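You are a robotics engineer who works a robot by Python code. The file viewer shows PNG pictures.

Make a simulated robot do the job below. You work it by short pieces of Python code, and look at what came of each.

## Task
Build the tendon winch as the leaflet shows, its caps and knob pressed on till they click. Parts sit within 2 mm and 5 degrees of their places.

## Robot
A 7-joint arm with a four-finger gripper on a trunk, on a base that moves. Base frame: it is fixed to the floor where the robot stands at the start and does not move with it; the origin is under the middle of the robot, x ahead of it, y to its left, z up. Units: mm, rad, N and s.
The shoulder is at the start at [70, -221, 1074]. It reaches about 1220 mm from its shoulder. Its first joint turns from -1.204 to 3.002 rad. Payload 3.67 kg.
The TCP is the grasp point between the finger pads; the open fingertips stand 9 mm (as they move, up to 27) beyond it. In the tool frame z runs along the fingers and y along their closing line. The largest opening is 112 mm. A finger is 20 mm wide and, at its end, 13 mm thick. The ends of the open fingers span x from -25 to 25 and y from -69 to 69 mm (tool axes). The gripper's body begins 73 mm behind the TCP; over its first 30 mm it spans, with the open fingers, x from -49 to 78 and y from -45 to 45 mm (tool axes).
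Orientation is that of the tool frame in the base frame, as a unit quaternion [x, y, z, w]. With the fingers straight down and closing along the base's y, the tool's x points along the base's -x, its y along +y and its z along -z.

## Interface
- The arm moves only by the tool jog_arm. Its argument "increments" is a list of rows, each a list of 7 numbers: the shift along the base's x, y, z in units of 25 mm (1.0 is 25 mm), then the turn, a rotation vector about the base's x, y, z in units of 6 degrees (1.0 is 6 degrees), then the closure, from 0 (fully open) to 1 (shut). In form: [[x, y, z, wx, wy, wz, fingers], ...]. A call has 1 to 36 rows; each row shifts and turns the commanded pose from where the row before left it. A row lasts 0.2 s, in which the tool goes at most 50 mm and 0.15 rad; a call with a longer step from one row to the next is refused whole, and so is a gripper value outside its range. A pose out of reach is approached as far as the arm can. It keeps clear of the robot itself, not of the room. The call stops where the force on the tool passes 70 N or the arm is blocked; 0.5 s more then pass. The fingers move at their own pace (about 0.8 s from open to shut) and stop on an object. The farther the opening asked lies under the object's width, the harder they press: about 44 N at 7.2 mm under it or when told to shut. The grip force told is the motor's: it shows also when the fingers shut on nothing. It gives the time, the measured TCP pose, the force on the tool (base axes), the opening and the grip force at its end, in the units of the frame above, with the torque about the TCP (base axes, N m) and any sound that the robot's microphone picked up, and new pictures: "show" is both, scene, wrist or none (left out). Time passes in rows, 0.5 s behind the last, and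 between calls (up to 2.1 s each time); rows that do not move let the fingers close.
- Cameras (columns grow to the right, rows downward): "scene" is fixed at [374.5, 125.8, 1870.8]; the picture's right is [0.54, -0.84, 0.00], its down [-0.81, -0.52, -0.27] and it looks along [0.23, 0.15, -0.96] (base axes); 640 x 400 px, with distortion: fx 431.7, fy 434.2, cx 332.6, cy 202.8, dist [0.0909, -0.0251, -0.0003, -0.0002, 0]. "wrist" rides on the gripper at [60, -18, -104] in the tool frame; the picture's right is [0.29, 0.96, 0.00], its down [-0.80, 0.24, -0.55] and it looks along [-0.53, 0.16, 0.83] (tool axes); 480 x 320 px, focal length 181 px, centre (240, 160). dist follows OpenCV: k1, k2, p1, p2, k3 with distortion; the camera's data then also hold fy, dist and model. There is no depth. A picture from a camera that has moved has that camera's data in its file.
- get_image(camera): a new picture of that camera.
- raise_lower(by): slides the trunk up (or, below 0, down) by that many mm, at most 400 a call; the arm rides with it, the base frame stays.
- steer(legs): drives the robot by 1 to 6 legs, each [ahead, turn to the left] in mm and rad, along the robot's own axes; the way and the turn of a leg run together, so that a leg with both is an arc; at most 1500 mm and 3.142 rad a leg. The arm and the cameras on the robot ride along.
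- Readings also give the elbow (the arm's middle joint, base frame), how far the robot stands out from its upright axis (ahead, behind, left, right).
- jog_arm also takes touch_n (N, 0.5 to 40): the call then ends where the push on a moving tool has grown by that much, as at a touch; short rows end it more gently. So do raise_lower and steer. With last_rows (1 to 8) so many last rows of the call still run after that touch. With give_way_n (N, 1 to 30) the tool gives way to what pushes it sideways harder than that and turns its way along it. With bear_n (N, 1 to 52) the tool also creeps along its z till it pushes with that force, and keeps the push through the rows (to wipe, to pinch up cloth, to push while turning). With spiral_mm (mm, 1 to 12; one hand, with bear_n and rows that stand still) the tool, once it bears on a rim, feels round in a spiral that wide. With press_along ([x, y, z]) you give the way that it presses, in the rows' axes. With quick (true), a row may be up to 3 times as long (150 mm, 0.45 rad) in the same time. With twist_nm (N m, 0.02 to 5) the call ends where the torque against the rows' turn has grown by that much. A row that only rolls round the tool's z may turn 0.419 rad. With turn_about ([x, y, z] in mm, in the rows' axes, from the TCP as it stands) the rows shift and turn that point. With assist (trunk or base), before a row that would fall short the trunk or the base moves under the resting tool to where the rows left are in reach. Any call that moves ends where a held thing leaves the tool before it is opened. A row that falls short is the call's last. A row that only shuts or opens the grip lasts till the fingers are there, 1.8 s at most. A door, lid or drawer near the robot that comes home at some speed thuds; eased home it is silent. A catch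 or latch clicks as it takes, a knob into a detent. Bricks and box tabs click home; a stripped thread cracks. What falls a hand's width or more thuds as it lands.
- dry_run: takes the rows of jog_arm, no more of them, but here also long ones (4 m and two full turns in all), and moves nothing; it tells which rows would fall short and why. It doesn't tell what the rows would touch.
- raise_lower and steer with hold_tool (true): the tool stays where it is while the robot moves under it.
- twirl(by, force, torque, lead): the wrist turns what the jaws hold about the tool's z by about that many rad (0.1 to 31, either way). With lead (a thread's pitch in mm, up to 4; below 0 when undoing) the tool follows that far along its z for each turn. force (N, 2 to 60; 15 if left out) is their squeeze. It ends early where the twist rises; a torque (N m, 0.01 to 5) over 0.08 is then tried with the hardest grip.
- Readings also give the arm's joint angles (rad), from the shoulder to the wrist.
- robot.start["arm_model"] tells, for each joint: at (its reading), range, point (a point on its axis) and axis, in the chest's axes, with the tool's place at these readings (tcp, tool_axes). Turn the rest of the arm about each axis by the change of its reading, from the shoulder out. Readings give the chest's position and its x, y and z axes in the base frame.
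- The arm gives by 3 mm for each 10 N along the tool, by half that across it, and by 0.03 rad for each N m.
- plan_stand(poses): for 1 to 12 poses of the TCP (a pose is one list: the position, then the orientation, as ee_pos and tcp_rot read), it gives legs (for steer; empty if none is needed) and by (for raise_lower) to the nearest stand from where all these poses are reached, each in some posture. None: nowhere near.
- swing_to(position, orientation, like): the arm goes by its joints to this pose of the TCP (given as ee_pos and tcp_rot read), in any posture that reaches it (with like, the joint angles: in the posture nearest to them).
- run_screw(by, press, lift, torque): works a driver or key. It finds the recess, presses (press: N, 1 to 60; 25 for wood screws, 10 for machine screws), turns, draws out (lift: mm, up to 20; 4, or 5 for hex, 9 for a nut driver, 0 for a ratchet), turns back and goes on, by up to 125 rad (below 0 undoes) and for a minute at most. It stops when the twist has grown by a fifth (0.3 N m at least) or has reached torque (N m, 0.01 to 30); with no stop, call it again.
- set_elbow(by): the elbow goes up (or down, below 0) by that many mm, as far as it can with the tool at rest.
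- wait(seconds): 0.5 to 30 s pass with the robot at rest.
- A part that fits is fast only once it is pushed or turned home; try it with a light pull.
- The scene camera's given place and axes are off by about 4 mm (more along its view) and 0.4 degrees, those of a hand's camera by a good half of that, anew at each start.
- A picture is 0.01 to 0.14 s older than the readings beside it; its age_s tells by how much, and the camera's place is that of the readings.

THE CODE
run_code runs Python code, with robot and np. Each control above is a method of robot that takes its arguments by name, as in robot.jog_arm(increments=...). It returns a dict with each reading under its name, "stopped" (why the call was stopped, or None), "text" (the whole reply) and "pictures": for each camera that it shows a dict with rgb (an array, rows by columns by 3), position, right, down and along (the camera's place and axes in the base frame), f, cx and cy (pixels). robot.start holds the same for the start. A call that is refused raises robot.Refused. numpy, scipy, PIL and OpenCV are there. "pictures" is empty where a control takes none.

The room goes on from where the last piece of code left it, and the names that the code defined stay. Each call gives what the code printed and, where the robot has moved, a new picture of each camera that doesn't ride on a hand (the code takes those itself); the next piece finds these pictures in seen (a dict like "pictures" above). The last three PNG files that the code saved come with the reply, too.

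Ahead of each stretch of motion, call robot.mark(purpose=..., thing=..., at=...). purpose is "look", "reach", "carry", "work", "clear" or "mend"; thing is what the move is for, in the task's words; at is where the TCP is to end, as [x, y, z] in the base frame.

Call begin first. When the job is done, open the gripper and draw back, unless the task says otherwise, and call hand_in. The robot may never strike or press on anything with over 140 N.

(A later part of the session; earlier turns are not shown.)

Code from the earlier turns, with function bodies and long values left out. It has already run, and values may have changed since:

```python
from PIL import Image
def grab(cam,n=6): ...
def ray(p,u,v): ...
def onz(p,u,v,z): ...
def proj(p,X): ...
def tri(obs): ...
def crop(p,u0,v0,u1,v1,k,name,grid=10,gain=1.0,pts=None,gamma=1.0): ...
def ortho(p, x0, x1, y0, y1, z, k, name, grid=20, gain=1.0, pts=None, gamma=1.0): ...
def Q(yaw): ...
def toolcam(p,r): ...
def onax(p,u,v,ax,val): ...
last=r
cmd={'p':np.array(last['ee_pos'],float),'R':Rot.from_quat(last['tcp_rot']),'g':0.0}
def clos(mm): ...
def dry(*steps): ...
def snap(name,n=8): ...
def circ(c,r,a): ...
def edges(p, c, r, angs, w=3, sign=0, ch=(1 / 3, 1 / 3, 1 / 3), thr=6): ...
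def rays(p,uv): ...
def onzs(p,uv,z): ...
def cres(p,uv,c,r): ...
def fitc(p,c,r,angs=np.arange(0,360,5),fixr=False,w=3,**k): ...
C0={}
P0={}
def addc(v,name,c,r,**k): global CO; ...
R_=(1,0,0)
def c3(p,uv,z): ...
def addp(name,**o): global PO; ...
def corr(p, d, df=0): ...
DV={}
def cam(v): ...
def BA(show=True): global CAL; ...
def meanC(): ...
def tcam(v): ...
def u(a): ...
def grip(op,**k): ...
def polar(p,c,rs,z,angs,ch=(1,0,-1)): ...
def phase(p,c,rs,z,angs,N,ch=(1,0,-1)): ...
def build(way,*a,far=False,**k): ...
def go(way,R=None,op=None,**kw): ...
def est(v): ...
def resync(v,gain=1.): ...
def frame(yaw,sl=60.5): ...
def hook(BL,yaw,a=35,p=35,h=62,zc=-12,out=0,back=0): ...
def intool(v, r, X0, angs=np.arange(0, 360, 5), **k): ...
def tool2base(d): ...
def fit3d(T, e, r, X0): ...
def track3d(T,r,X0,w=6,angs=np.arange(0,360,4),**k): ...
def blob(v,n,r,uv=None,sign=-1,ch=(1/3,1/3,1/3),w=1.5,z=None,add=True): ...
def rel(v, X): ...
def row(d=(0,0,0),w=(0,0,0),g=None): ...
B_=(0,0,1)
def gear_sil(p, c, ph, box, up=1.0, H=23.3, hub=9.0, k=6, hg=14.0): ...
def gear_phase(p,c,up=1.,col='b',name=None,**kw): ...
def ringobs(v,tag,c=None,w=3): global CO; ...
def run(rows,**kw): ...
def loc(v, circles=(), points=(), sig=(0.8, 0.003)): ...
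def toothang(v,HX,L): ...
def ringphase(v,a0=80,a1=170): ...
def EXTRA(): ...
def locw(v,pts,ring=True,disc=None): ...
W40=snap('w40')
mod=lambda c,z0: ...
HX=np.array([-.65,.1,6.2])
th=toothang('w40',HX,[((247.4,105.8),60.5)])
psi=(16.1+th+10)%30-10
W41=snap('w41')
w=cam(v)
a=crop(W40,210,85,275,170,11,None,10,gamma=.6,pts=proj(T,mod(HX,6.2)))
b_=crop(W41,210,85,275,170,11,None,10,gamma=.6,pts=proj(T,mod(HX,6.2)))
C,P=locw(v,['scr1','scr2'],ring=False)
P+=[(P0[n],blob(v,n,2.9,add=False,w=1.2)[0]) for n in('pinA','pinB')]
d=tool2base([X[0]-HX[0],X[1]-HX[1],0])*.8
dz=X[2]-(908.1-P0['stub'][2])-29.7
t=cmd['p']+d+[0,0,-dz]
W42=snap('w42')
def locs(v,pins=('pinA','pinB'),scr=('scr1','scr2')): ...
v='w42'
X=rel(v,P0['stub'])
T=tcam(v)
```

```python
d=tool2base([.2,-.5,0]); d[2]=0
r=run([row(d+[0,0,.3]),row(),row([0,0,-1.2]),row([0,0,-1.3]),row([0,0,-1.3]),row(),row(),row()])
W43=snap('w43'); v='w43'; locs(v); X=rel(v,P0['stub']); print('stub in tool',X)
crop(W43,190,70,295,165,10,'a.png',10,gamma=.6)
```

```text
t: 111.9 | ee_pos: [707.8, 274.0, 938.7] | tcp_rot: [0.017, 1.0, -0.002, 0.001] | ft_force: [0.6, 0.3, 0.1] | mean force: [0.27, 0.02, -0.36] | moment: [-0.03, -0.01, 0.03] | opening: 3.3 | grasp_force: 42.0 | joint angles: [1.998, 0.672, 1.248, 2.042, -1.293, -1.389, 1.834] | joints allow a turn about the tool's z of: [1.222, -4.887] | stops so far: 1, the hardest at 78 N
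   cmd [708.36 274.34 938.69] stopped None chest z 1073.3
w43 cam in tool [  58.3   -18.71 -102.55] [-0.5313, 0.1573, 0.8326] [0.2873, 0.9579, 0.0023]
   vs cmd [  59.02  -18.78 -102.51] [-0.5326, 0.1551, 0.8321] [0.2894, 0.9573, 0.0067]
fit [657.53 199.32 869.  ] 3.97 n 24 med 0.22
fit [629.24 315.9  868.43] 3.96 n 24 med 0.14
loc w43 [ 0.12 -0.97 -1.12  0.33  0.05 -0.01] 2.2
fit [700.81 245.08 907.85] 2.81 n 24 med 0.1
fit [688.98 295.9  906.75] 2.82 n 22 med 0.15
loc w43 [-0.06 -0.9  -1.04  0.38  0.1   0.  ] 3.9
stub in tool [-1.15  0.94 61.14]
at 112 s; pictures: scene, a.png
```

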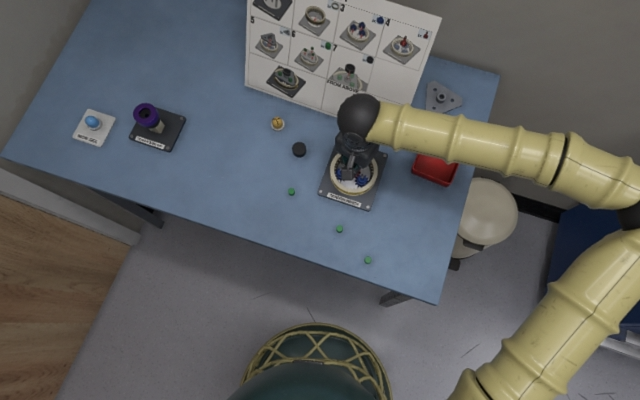

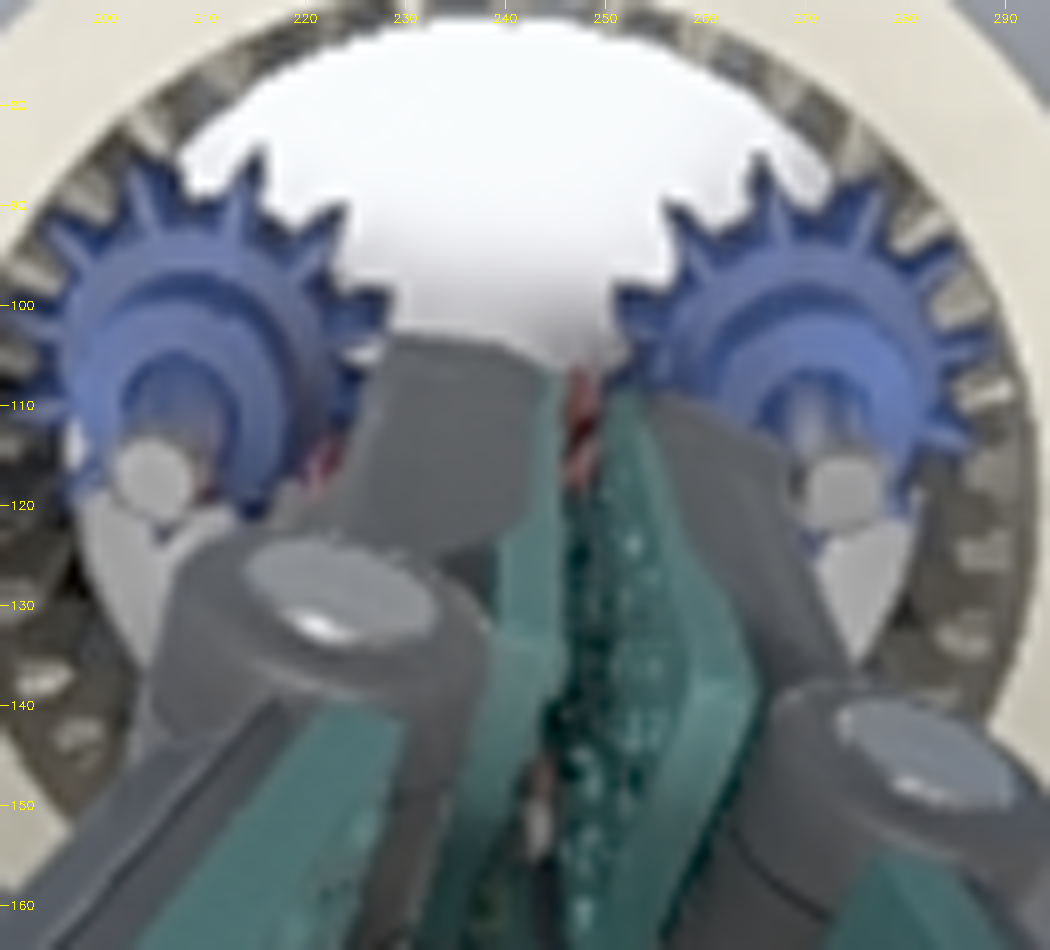

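```python
dd=np.array([.3,.0,0]); t=cmd['p']+dd+[0,0,-10.5]
robot.mark(purpose='work',thing='red sun gear',at=list(t))
rows=[row(dd/4+[0,0,-.25],[0,0,a]) for a in (2.5,5.3,5.3,2.6)]+[row([0,0,-z]) for z in (.7,1.2,1.5,1.5,1.5,1.2,1,.9)]
r=run(rows,touch_n=9)
W44=snap('w44'); v='w44'; locs(v); X=rel(v,P0['stub']); print('stub in tool',X)
crop(W44,150,20,350,190,6,'a.png',10,gamma=.8)
```

```text
t: 114.5 | ee_pos: [708.2, 273.6, 929.3] | tcp_rot: [-0.115, 0.993, -0.002, -0.001] | ft_force: [-1.8, -1.0, 0.3] | moment: [0.0, 0.08, -0.01] | opening: 3.3 | grasp_force: 41.1 | joint angles: [1.974, 0.675, 1.255, 2.042, -1.312, -1.388, 1.573] | joints allow a turn about the tool's z of: [2.618, -4.538] | stops so far: 1, the hardest at 78 N
   cmd [708.66 274.34 928.19] stopped None chest z 1073.5
w44 cam in tool [  61.11  -18.55 -102.28] [-0.5312, 0.1597, 0.8321] [0.2885, 0.9575, 0.0005]
   vs cmd [  61.62  -18.34 -103.61] [-0.5303, 0.1527, 0.834] [0.2815, 0.9596, 0.0034]
fit [654.   198.73 869.  ] 4.19 n 15 med 0.09
fit [626.07 315.57 868.43] 4.01 n 24 med 0.15
loc w44 [-0.41  0.89  0.36 -0.2   0.07 -0.26] 1.6
fit [700.76 245.3  907.85] 2.88 n 22 med 0.11
fit [688.79 296.63 906.75] 3.23 n 21 med 0.16
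loc w44 [-1.06  0.82  0.66 -0.12  0.24 -0.07] 7.6
stub in tool [-0.54  0.2  51.41]
at 115 s; pictures: scene, a.png
```

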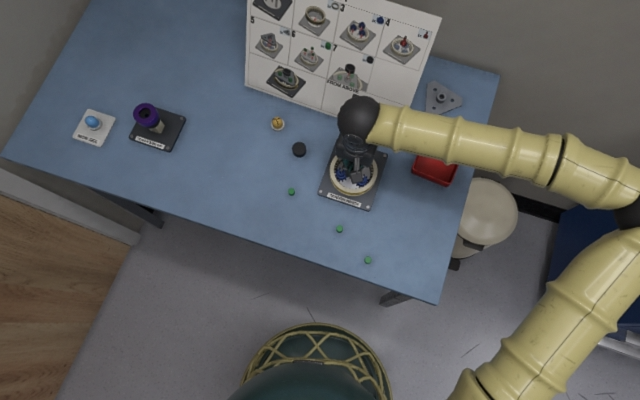

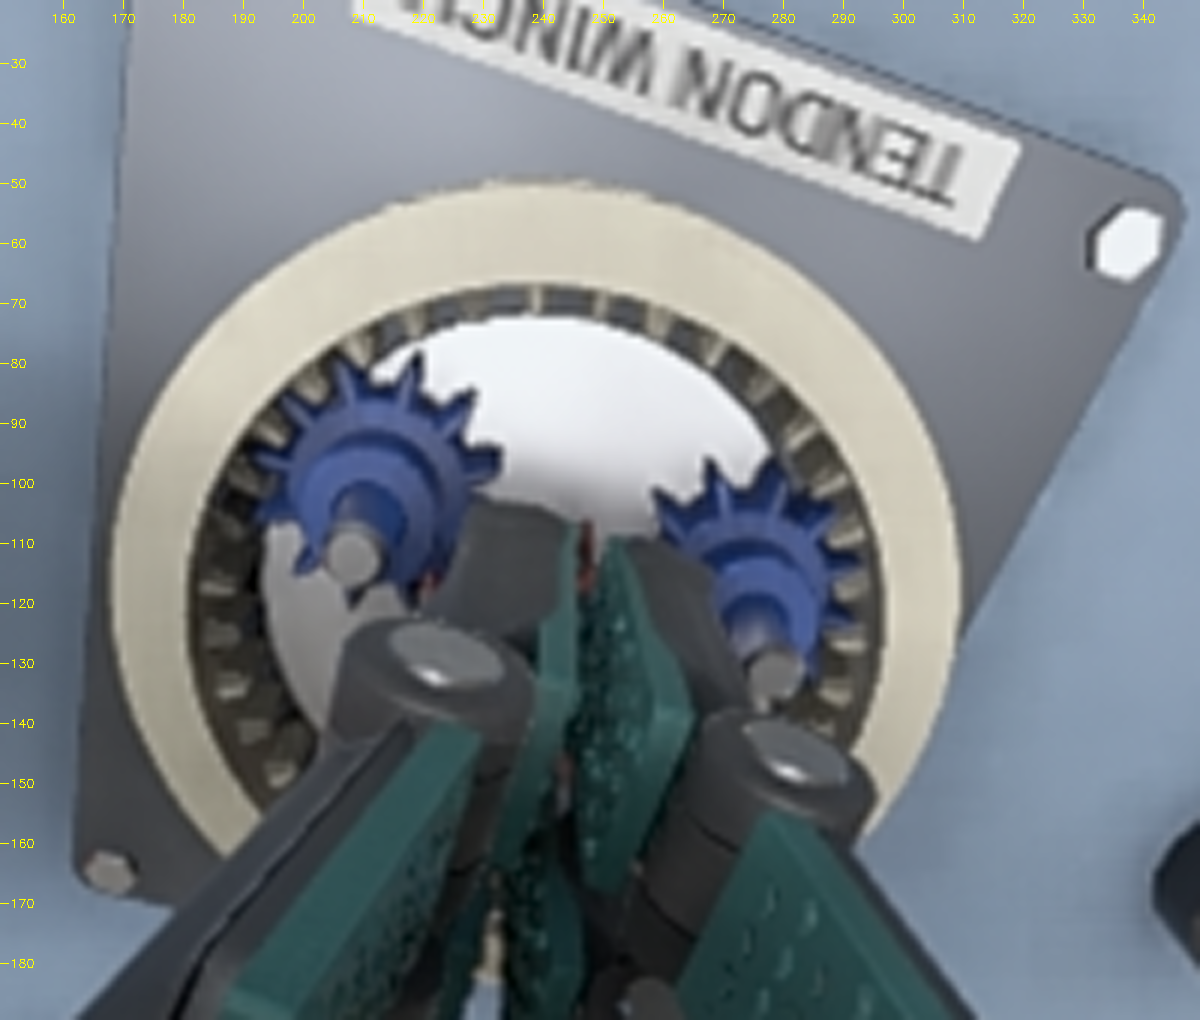

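```python
t=cmd['p']+[0,0,40]
robot.mark(purpose='clear',thing='red sun gear',at=list(t))
grip(14)
W45=snap('w45')
go([t],None,30,vmax=14,gspan=(.5,1))
W46=snap('w46'); v='w46'; locs(v,pins=('pinA',))
a=crop(W45,180,70,300,170,7,None,10,gamma=.7); b_=crop(W46,180,60,300,160,7,None,10,gamma=.7,pts=proj(cam(v),np.vstack([circ(np.r_[P0['stub'][:2],z],r_,np.arange(0,360,15)) for r_,z in [(3,923.3),(12,882.3)]])))
Image.fromarray(np.hstack([a,b_])).save('a.png')
S3=grab('scene',8); crop(S3,370,0,520,200,5,'b.png',10)
```

```text
t: 115.4 | ee_pos: [708.9, 274.0, 927.5] | tcp_rot: [-0.115, 0.993, 0.0, 0.002] | ft_force: [0.0, 0.6, 0.1] | mean force: [-0.79, -0.79, 0.21] | moment: [0.02, 0.03, 0.01] | opening: 14.1 | grasp_force: 0.0 | joint angles: [1.976, 0.675, 1.253, 2.047, -1.321, -1.382, 1.578] | joints allow a turn about the tool's z of: [2.618, -4.538] | stops so far: 1, the hardest at 78 N
   cmd [708.66 274.34 928.19] stopped None chest z 1073.5
w45 cam in tool [  59.77  -18.79 -103.33] [-0.5314, 0.1601, 0.8319] [0.2894, 0.9572, 0.0006]
   vs cmd [  60.16  -18.69 -102.41] [-0.5358, 0.1558, 0.8299] [0.2824, 0.9593, 0.0022]
t: 116.6 | ee_pos: [708.1, 272.8, 967.5] | tcp_rot: [-0.115, 0.993, 0.001, 0.002] | ft_force: [-0.2, 0.5, -0.2] | moment: [-0.01, 0.03, 0.0] | opening: 29.4 | grasp_force: 0.1 | joint angles: [2.019, 0.681, 1.283, 2.033, -1.265, -1.422, 1.56] | joints allow a turn about the tool's z of: [2.618, -4.538] | stops so far: 1, the hardest at 78 N
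   cmd [708.66 274.34 968.19] stopped None chest z 1073.4
w46 cam in tool [  60.25  -18.57 -103.28] [-0.5313, 0.1603, 0.8319] [0.2894, 0.9572, 0.0003]
   vs cmd [  61.73  -19.65 -102.31] [-0.5359, 0.1576, 0.8294] [0.2824, 0.9593, 0.0001]
fit [655.67 198.55 869.  ] 4.01 n 24 med 0.1
fit [627.34 315.48 868.43] 4.16 n 24 med 0.11
loc w46 [ 0.17 -0.    0.03 -0.    0.07 -0.01] 0.1
fit [701.51 245.44 907.85] 3.66 n 7 med 0.09
loc w46 [-0.04 -0.36  0.14 -0.06  0.09  0.1 ] 1.3
at 117 s; pictures: scene, a.png, b.png
```

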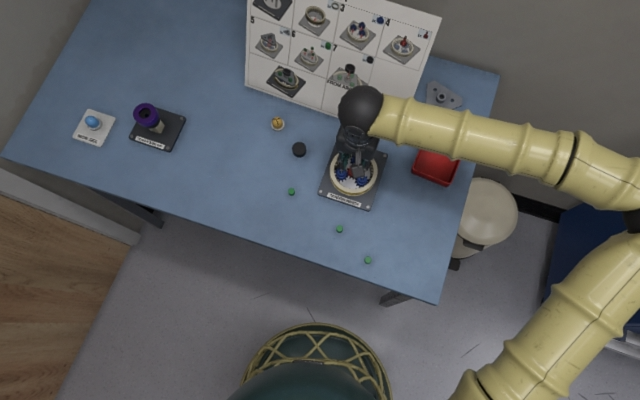

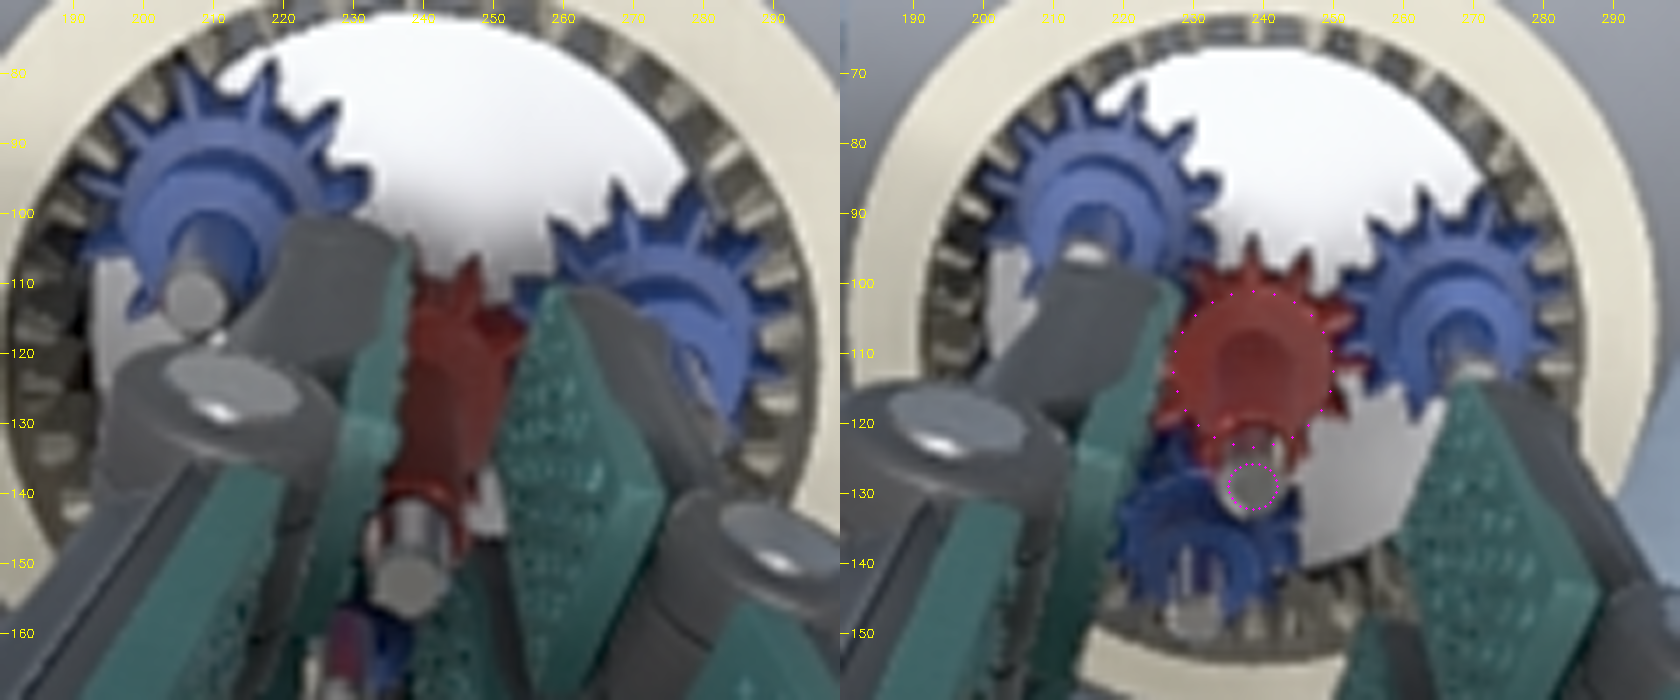

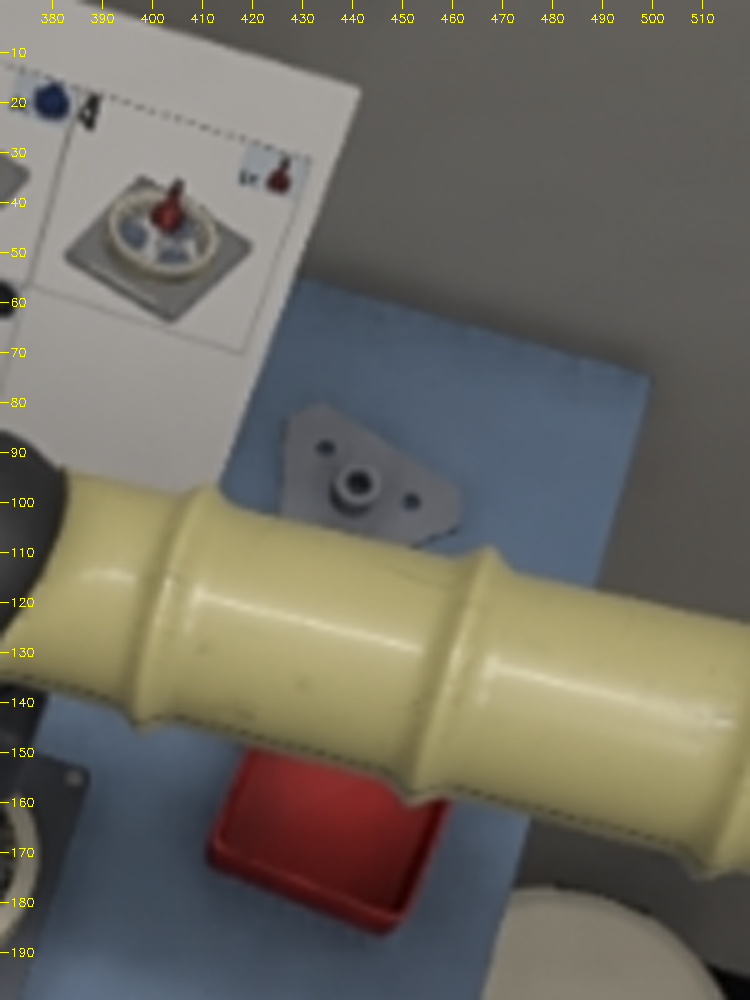

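```python
resync('w46',.6)
addp('plate',s0=(441.2,96.2),w0=(279.7,204.2),w2=(38.7,188.3))
w=cam('w35'); BR2=onz(w,127.5,174,862); w=cam('w29'); print('right corner',BR2,onz(w,154,159,862))
b,l,e_,N=frame(12.); print('plate from edge',(P0['plate']-BR2)@l,(P0['plate']-BR2)@b)
assert (P0['plate']-BR2)@l<-60
t=np.array([985,168,940.])
robot.mark(purpose='reach',thing='grey carrier plate',at=list(t))
go([[835,145,980],t],Q(12),38,blend=70,far=True,vmax=30)
W47=snap('w47'); print(last['elbow'])
crop(W47,0,0,480,320,3,'a.png',20)
```

```text
resync [-0.42 -1.39 -0.55] [ 0.15 -0.25 -0.39]
right corner [850.76 227.81 862.  ] [851.84 227.66 862.  ]
plate from edge -66.79381619117979 139.9573944355472
t: 120.3 | ee_pos: [985.9, 168.9, 940.3] | tcp_rot: [-0.107, 0.994, -0.001, -0.001] | ft_force: [0.4, 0.5, 0.5] | moment: [0.03, 0.0, -0.01] | opening: 38.6 | grasp_force: 0.0 | joint angles: [1.922, 0.826, 1.225, 1.569, -1.335, -1.491, 0.991] | joints allow a turn about the tool's z of: [2.094, -4.014] | stops so far: 1, the hardest at 78 N
   cmd [985. 168. 940.] stopped None chest z 1073.7
w47 cam in tool [  61.4   -19.3  -102.73] [-0.5332, 0.1604, 0.8306] [0.2864, 0.9581, -0.0013]
   vs cmd [  60.01  -18.73 -103.2 ] [-0.5306, 0.1616, 0.8321] [0.2912, 0.9566, -0.0002]
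[780.5, -263.6, 1192.0]
at 120 s; pictures: scene, a.png
```

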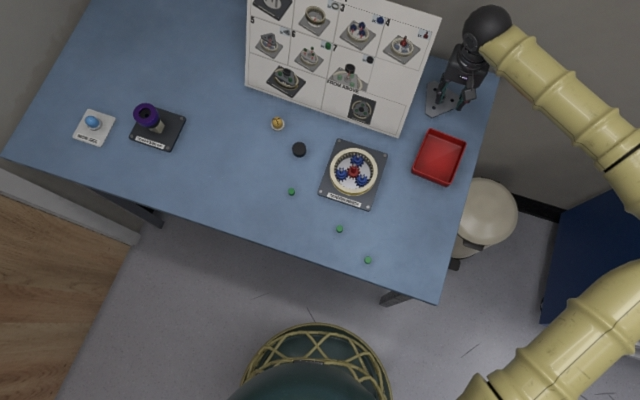

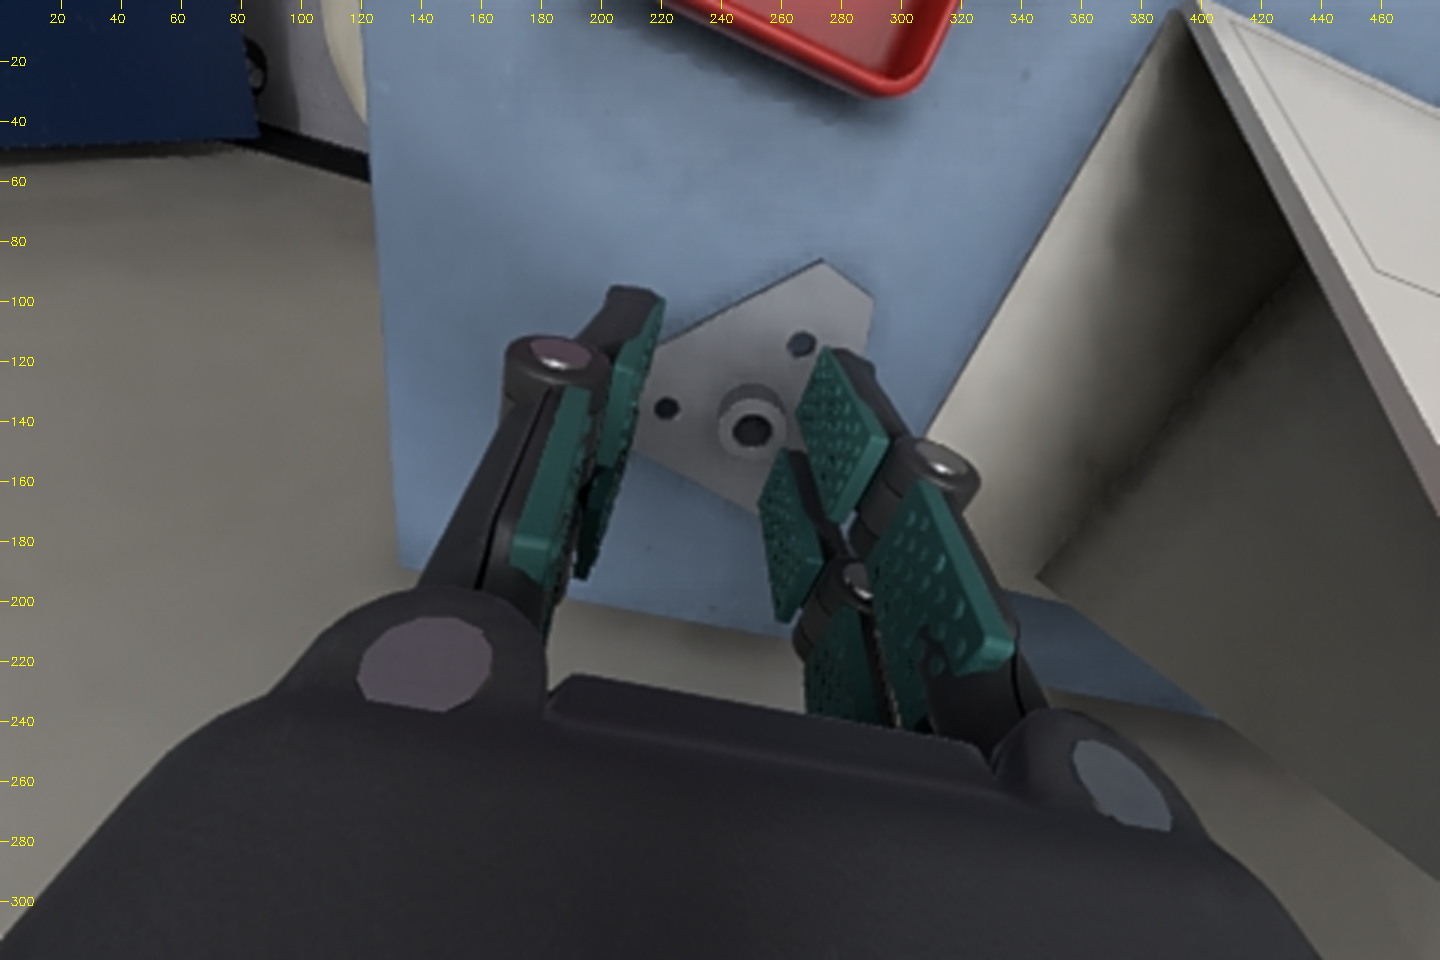

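```python
v='w47'; q,e=blob(v,'plate',6.6,(250.2,143),sign=1,w=2)
addp('hole1',s0=(433.5,107.5),w47=(266.6,114),w2=(47.8,174.2)); addp('hole2',s0=(451.7,99.8),w47=(221.8,135.5),w2=(27.2,181))
MC=meanC(); BA(False); print(P0['plate'],P0['hole1'],P0['hole2'],DV[v])
for n in('hole1','hole2'): d=P0[n]-P0['plate']; print(np.hypot(*d[:2]),np.degrees(np.arctan2(d[1],d[0]))%120)
fitc(cam(v),P0['plate'],11.5,sign=0,w=2,thr=1.5); fitc(cam(v),P0['hole1'],4.6,sign=1,ch=R_,w=2)
t=np.r_[P0['plate'][:2],912.]; assert np.linalg.norm(t-[1003,191,912])<4
robot.mark(purpose='reach',thing='grey carrier plate',at=list(t))
r=go([t+[0,0,14],t],far=True,vmax=10,blend=10,touch_n=4)
W48=snap('w48'); crop(W48,130,50,330,210,7,'a.png',10,gamma=.7)
```

```text
fit [1001.96  191.02  877.41] 6.55 n 24 med 0.12
[1002.53  191.44  876.02] [971.58 192.88 863.3 ] [1014.93  163.76  863.23] [ 0.01  0.08  0.07 -0.02  0.    0.01]
30.984937642432833 57.33683999042643
30.336130654181957 54.13860709472044
fit [1002.21  191.33  876.02] 11.68 n 70 med 0.19
fit [971.81 193.24 863.3 ] 4.57 n 72 med 0.19
t: 122.6 | ee_pos: [1004.5, 192.0, 914.0] | tcp_rot: [-0.107, 0.994, -0.001, 0.0] | ft_force: [-0.9, 0.5, 1.3] | moment: [-0.01, -0.02, 0.0] | opening: 38.6 | grasp_force: 0.1 | joint angles: [1.876, 0.773, 1.222, 1.496, -1.344, -1.457, 0.97] | joints allow a turn about the tool's z of: [2.094, -3.84] | stops so far: 1, the hardest at 78 N
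   cmd [1002.53  191.44  912.  ] stopped None chest z 1073.2
w48 cam in tool [  60.79  -18.9  -101.35] [-0.5307, 0.1618, 0.832] [0.2883, 0.9575, -0.0023]
   vs cmd [  58.63  -18.87 -103.4 ] [-0.5297, 0.1628, 0.8324] [0.2931, 0.956, -0.0005]
at 123 s; pictures: scene, a.png
```

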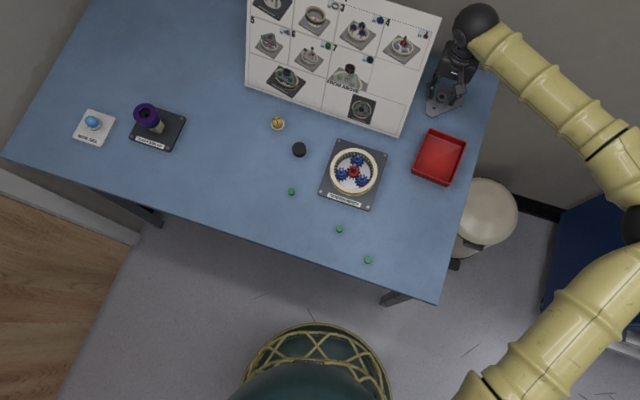

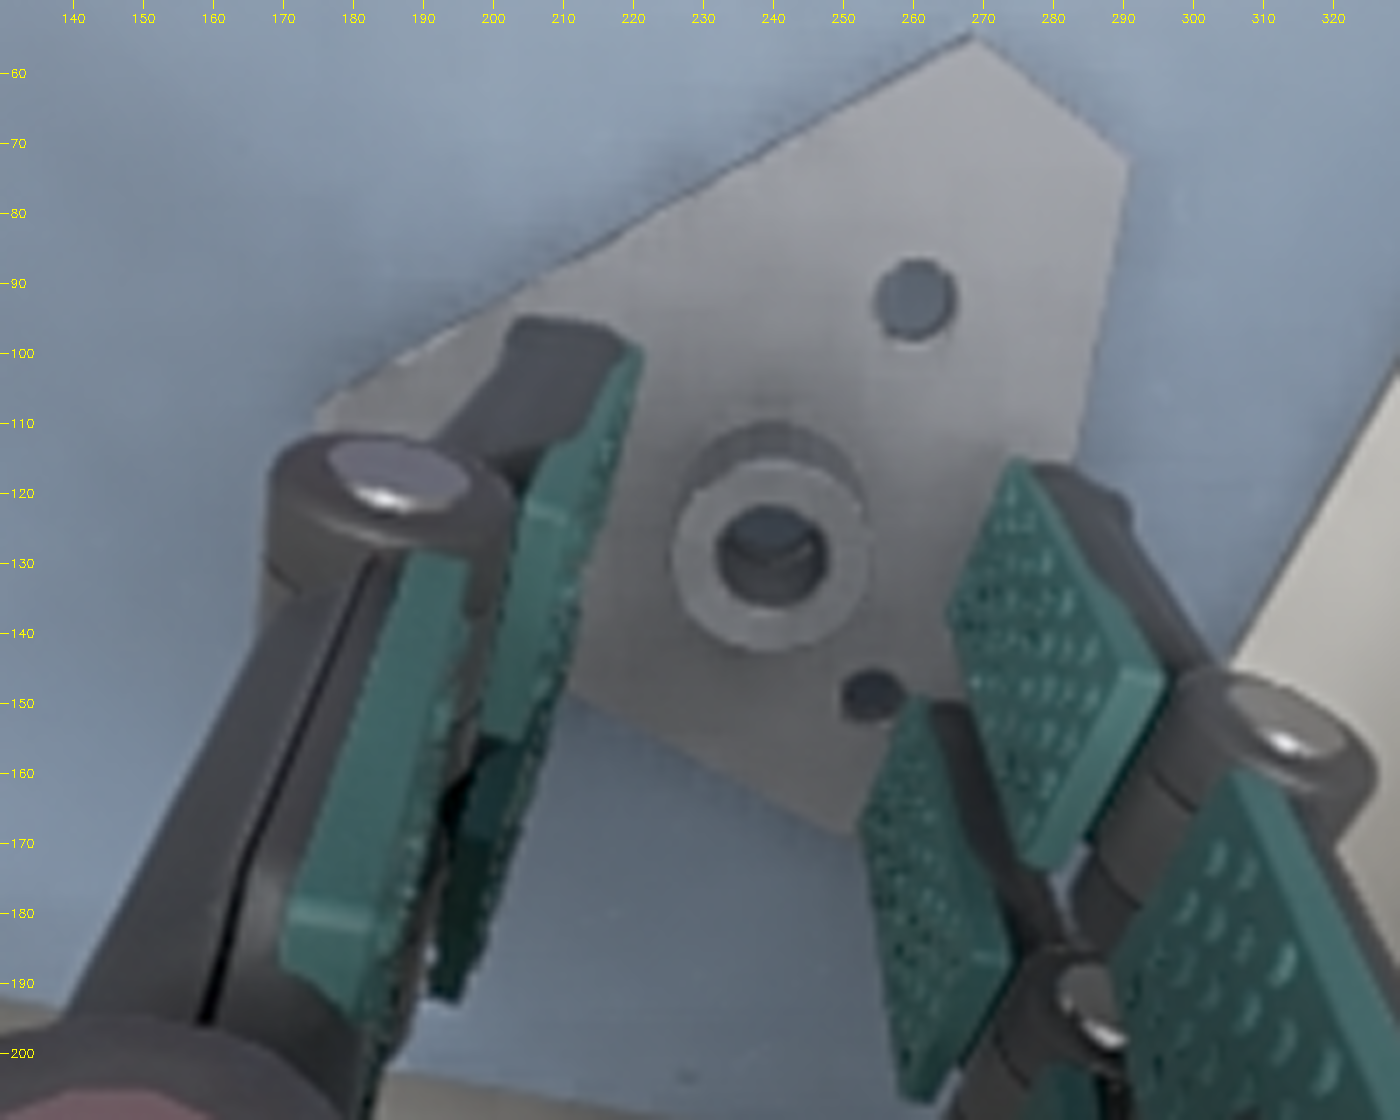

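```python
v='w48'; blob(v,'plate',6.6,(239.8,128.9),sign=1,w=2); blob(v,'hole1',4.6,(260.3,92.3),sign=1,w=2,ch=R_); blob('w47','hole1',4.6,sign=1,w=2,ch=R_); blob('w47','hole2',4.6,sign=1,w=2,ch=R_)
MC=meanC(); BA(False); print(P0['plate'],P0['hole1'],P0['hole2'],DV[v])
h3,_,_=fitc(cam(v),onz(cam(v),254.2,148.9,863),4.6,sign=1,w=2,ch=R_); h1=onz(cam(v),*proj(cam(v),P0['hole1'])[0],863); print('hole spacing',np.linalg.norm(h1-h3))
X=rel(v,P0['plate']); Z=rel(v,np.r_[P0['plate'][:2],863.])[2]; print(X,Z); assert np.abs(X[:2]).max()<3 and 46<Z<54
d=tool2base([X[0]+.4,X[1]-.1,0])*.7; t=cmd['p']+[d[0],d[1],-(Z-29.7)]
robot.mark(purpose='reach',thing='grey carrier plate',at=list(t))
r=go([t],vmax=7,touch_n=4,far=True)
if not r['stopped']: grip(14)
W49=snap('w49'); T=tcam('w49')
Xb,_,e=fitc(T,[0,0,16.7],6.6,sign=1,w=3); Xh,_,e2=fitc(T,[28.3,8.3,29.7],4.6,sign=1,w=4,ch=R_); d=Xh-Xb; print(np.hypot(*d[:2]),np.degrees(np.arctan2(d[1],d[0])))
crop(W49,130,40,330,210,7,'a.png',10,gamma=.7,pts=np.vstack([e,e2]))
```

```text
fit [1001.79  191.85  876.02] 6.61 n 24 med 0.1
fit [971.31 193.64 863.3 ] 4.65 n 24 med 0.16
fit [971.79 193.25 863.3 ] 4.56 n 24 med 0.15
fit [1015.27  163.81  863.23] 4.35 n 24 med 0.1
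[1002.12  191.53  876.15] [971.49 193.25 863.6 ] [1014.92  163.9   863.3 ] [-0.32  0.09 -0.04 -0.01 -0.05 -0.02]
fit [1018.46  216.34  863.  ] 4.28 n 66 med 0.1
hole spacing 52.19450671887069
[ 2.41  0.27 36.34] 49.49801456927405
t: 124.7 | ee_pos: [1002.1, 192.0, 893.3] | tcp_rot: [-0.107, 0.994, 0.001, 0.0] | ft_force: [0.8, -0.7, 0.9] | moment: [-0.01, 0.02, -0.02] | opening: 37.2 | grasp_force: 0.0 | joint angles: [1.866, 0.773, 1.203, 1.506, -1.349, -1.428, 0.976] | joints allow a turn about the tool's z of: [2.094, -4.014] | stops so far: 1, the hardest at 78 N | stopped in row 5: the force on the tool changed by as much as was asked; the commanded pose now lies on the row's line, as far along as the tool got
   cmd [1000.58  191.15  892.2 ] stopped stopped in row 5: the force on the tool changed by as much as was asked; the commanded pose now lies on the row's line, as far along as the tool got chest z 1073.2
   cmd on line [1000.7   191.17  893.44]
w49 cam in tool [  60.75  -19.42 -101.35] [-0.5317, 0.1584, 0.8319] [0.287, 0.9579, 0.001]
   vs cmd [  59.13  -19.4  -101.16] [-0.531, 0.1627, 0.8315] [0.2918, 0.9565, -0.0008]
fit [ 0.02 -2.91 16.7 ] 6.67 n 72 med 0.2
fit [29.57  5.15 29.7 ] 4.63 n 72 med 0.1
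30.62630120089025 15.247803704535452
at 125 s; pictures: scene, a.png
```

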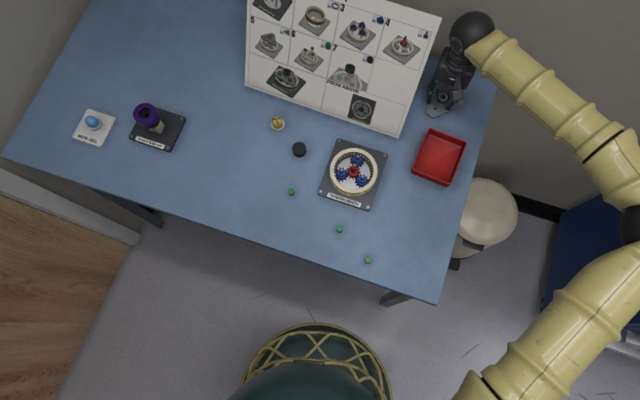

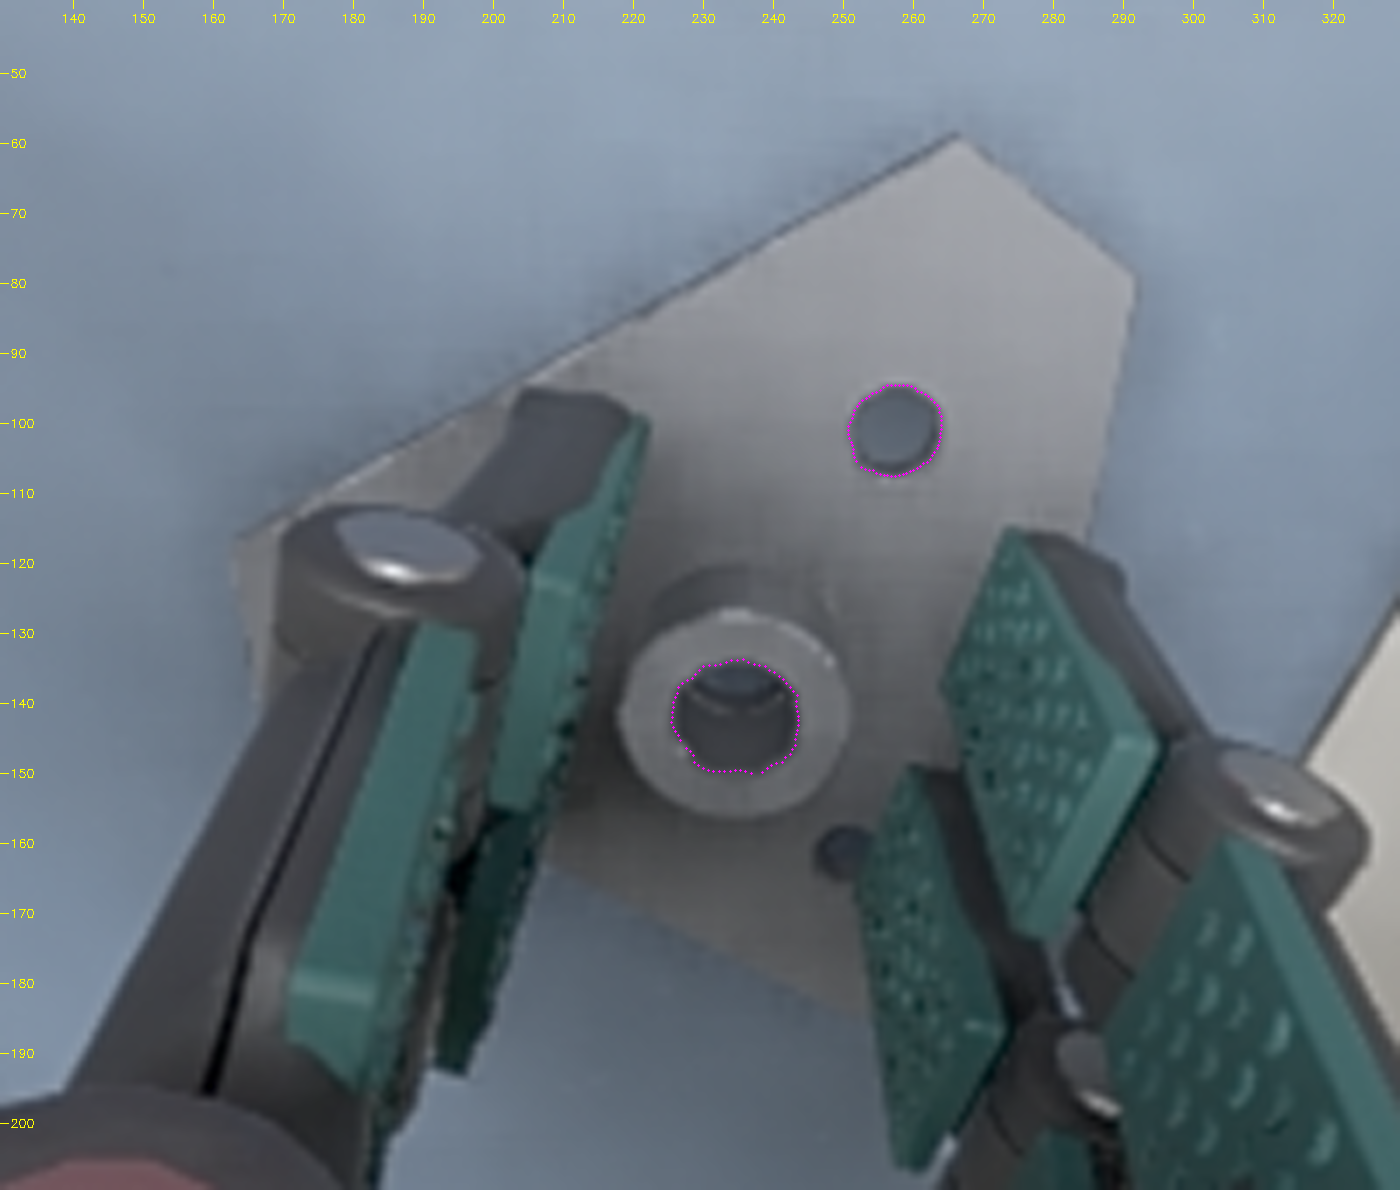

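```python
r=run([row([0,0,1.2]),row(tool2base([0,-1.8,0])),row(g=clos(14))])
W49=snap('w49'); T=tcam('w49')
Xb,_,e=fitc(T,[0,0,17.5],6.6,sign=1,w=3); Xh,_,e2=fitc(T,[28.3,8.3,30.5],4.6,sign=1,w=4,ch=R_); d=Xh-Xb; print(np.hypot(*d[:2]),np.degrees(np.arctan2(d[1],d[0])))
crop(W49,130,40,330,210,7,'a.png',10,gamma=.7,pts=np.vstack([e,e2]))
```

```text
t: 125.5 | ee_pos: [1003.8, 190.2, 893.2] | tcp_rot: [-0.107, 0.994, 0.001, 0.0] | ft_force: [0.1, -0.3, 0.1] | moment: [0.03, 0.0, -0.01] | opening: 21.9 | grasp_force: 27.8 | joint angles: [1.868, 0.777, 1.201, 1.508, -1.349, -1.428, 0.972] | joints allow a turn about the tool's z of: [2.094, -4.014] | stops so far: 1, the hardest at 78 N
   cmd [1001.08  189.41  894.64] stopped None chest z 1073.2
w49 cam in tool [  62.46  -18.83 -103.75] [-0.5288, 0.158, 0.8338] [0.2868, 0.958, 0.0003]
   vs cmd [  59.56  -19.15 -102.26] [-0.5282, 0.1623, 0.8334] [0.2916, 0.9565, -0.0015]
fit [-0.86  0.52 17.5 ] 6.6 n 72 med 0.18
fit [28.89  8.85 30.5 ] 4.65 n 72 med 0.11
30.89620951003001 15.642632078245136
at 126 s; pictures: scene, a.png
```

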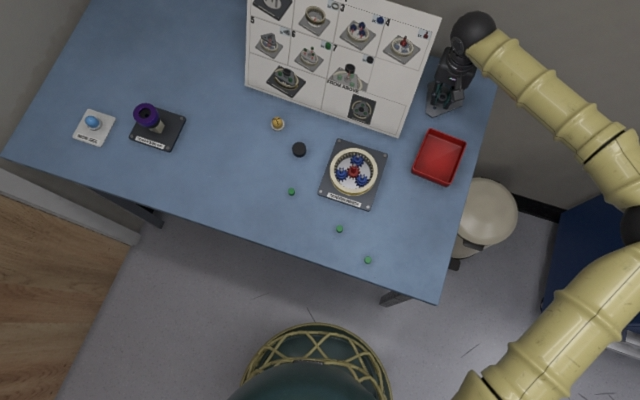

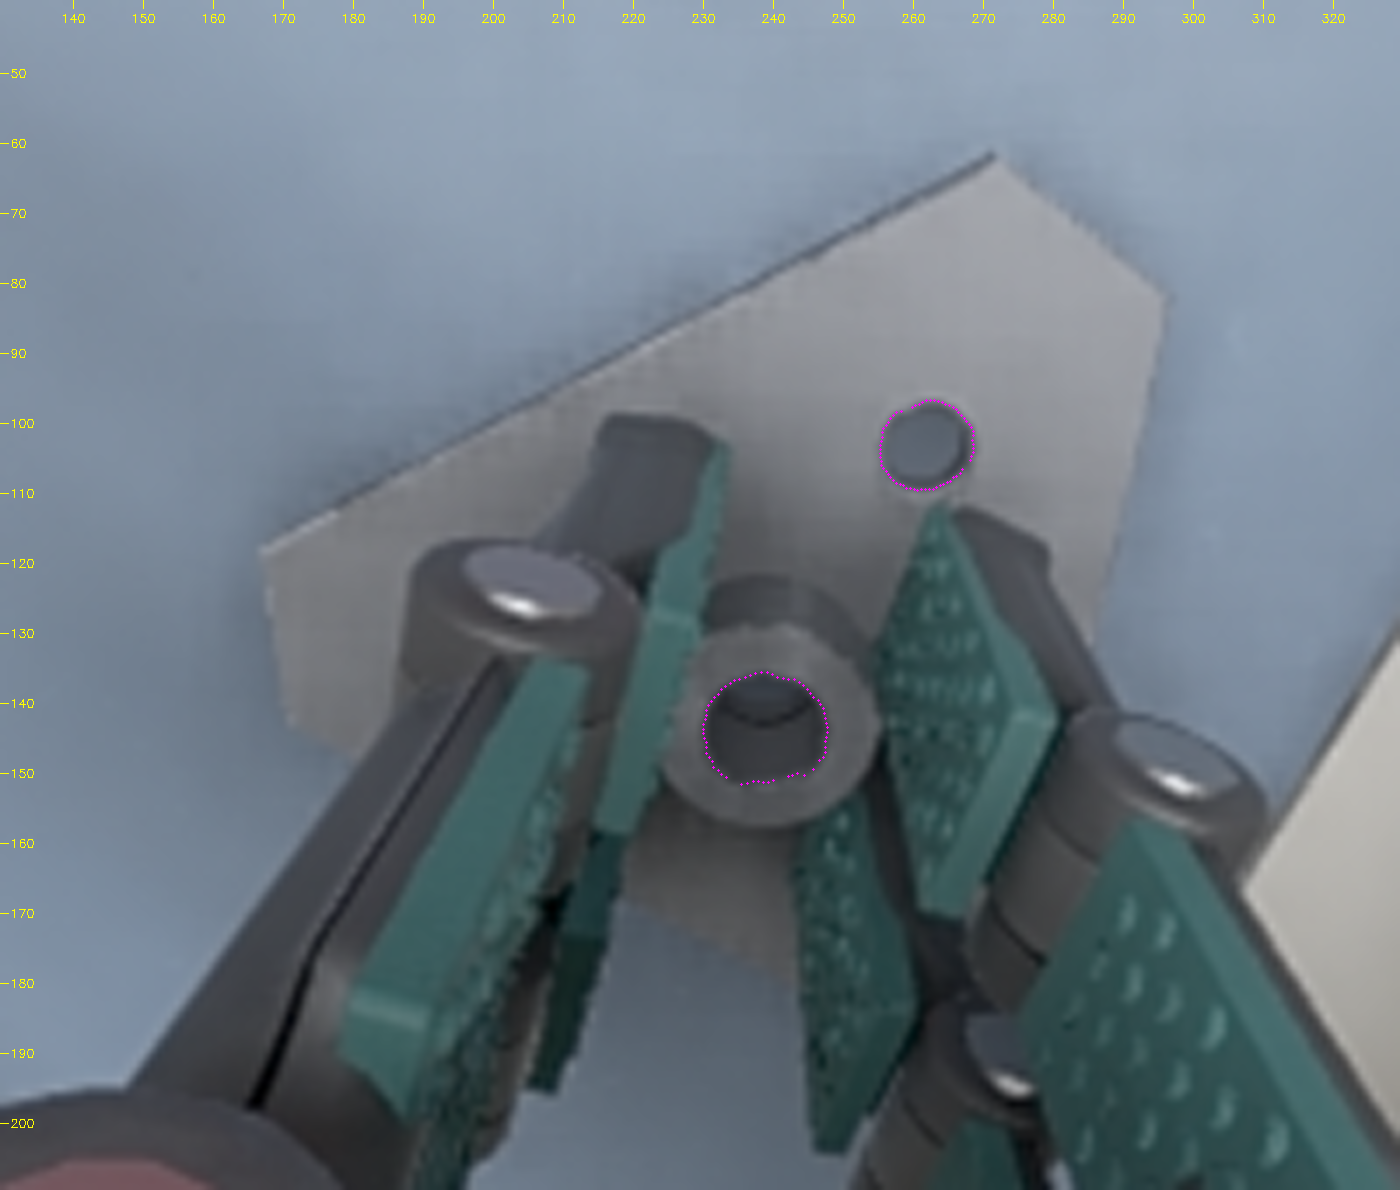

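```python
A_,B2=onax(T,166.8,118.4,2,30),onax(T,271.8,62,2,30); d=B2-A_; nang=np.degrees(np.arctan2(d[1],d[0]))-90; print('edge normal',nang,'hole dir',nang+60)
HX=np.array([-.5,.4,17.]); psi=133.8-180+15.7
t=np.r_[P0['stub'][:2],962.]-Q(psi).apply([HX[0],HX[1],0]); assert np.linalg.norm(t-[709,273.7,962])<2
robot.mark(purpose='carry',thing='grey carrier plate',at=list(t))
r=go([cmd['p']+[0,-6,72],[835,145,985],t+[12,-12,22],t+[0,0,12],t],Q(psi),blend=40,far=True,vmax=26,rspan=(.45,.92))
W50=snap('w50'); v='w50'; T=tcam(v)
Xb,_,e=fitc(T,[0,0,17.],6.6,sign=1,w=3); Xh,_,e2=fitc(T,[28.9,8.8,30],4.6,sign=0,w=2,ch=R_)
w=cam(v)
crop(W50,60,0,380,220,5,'a.png',10,gamma=.8,pts=np.vstack([e,e2,proj(w,np.vstack([P0[n] for n in('pinA','pinB','pinC','stub','scr1','scr2','scr3','scr4')]))]))
```

```text
edge normal -43.26678795024498 hole dir 16.733212049755018
t: 130.9 | ee_pos: [709.0, 275.2, 961.3] | tcp_rot: [0.262, 0.965, 0.0, -0.001] | ft_force: [0.2, 0.4, -1.2] | moment: [0.02, -0.03, 0.0] | opening: 21.9 | grasp_force: 42.6 | joint angles: [2.075, 0.658, 1.201, 2.028, -1.23, -1.365, 2.302] | joints allow a turn about the tool's z of: [0.698, -5.411] | stops so far: 1, the hardest at 78 N
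   cmd [708.84 273.74 962.  ] stopped None chest z 1072.7
w50 cam in tool [  60.96  -18.4  -103.97] [-0.532, 0.1586, 0.8318] [0.2879, 0.9577, 0.0015]
   vs cmd [  61.32  -17.14 -103.4 ] [-0.53, 0.1592, 0.8329] [0.2899, 0.9571, 0.0014]
fit [-0.17  0.02 17.  ] 6.55 n 59 med 0.19
fit [29.02  8.86 30.  ] 4.58 n 68 med 0.21
at 131 s; pictures: scene, a.png
```

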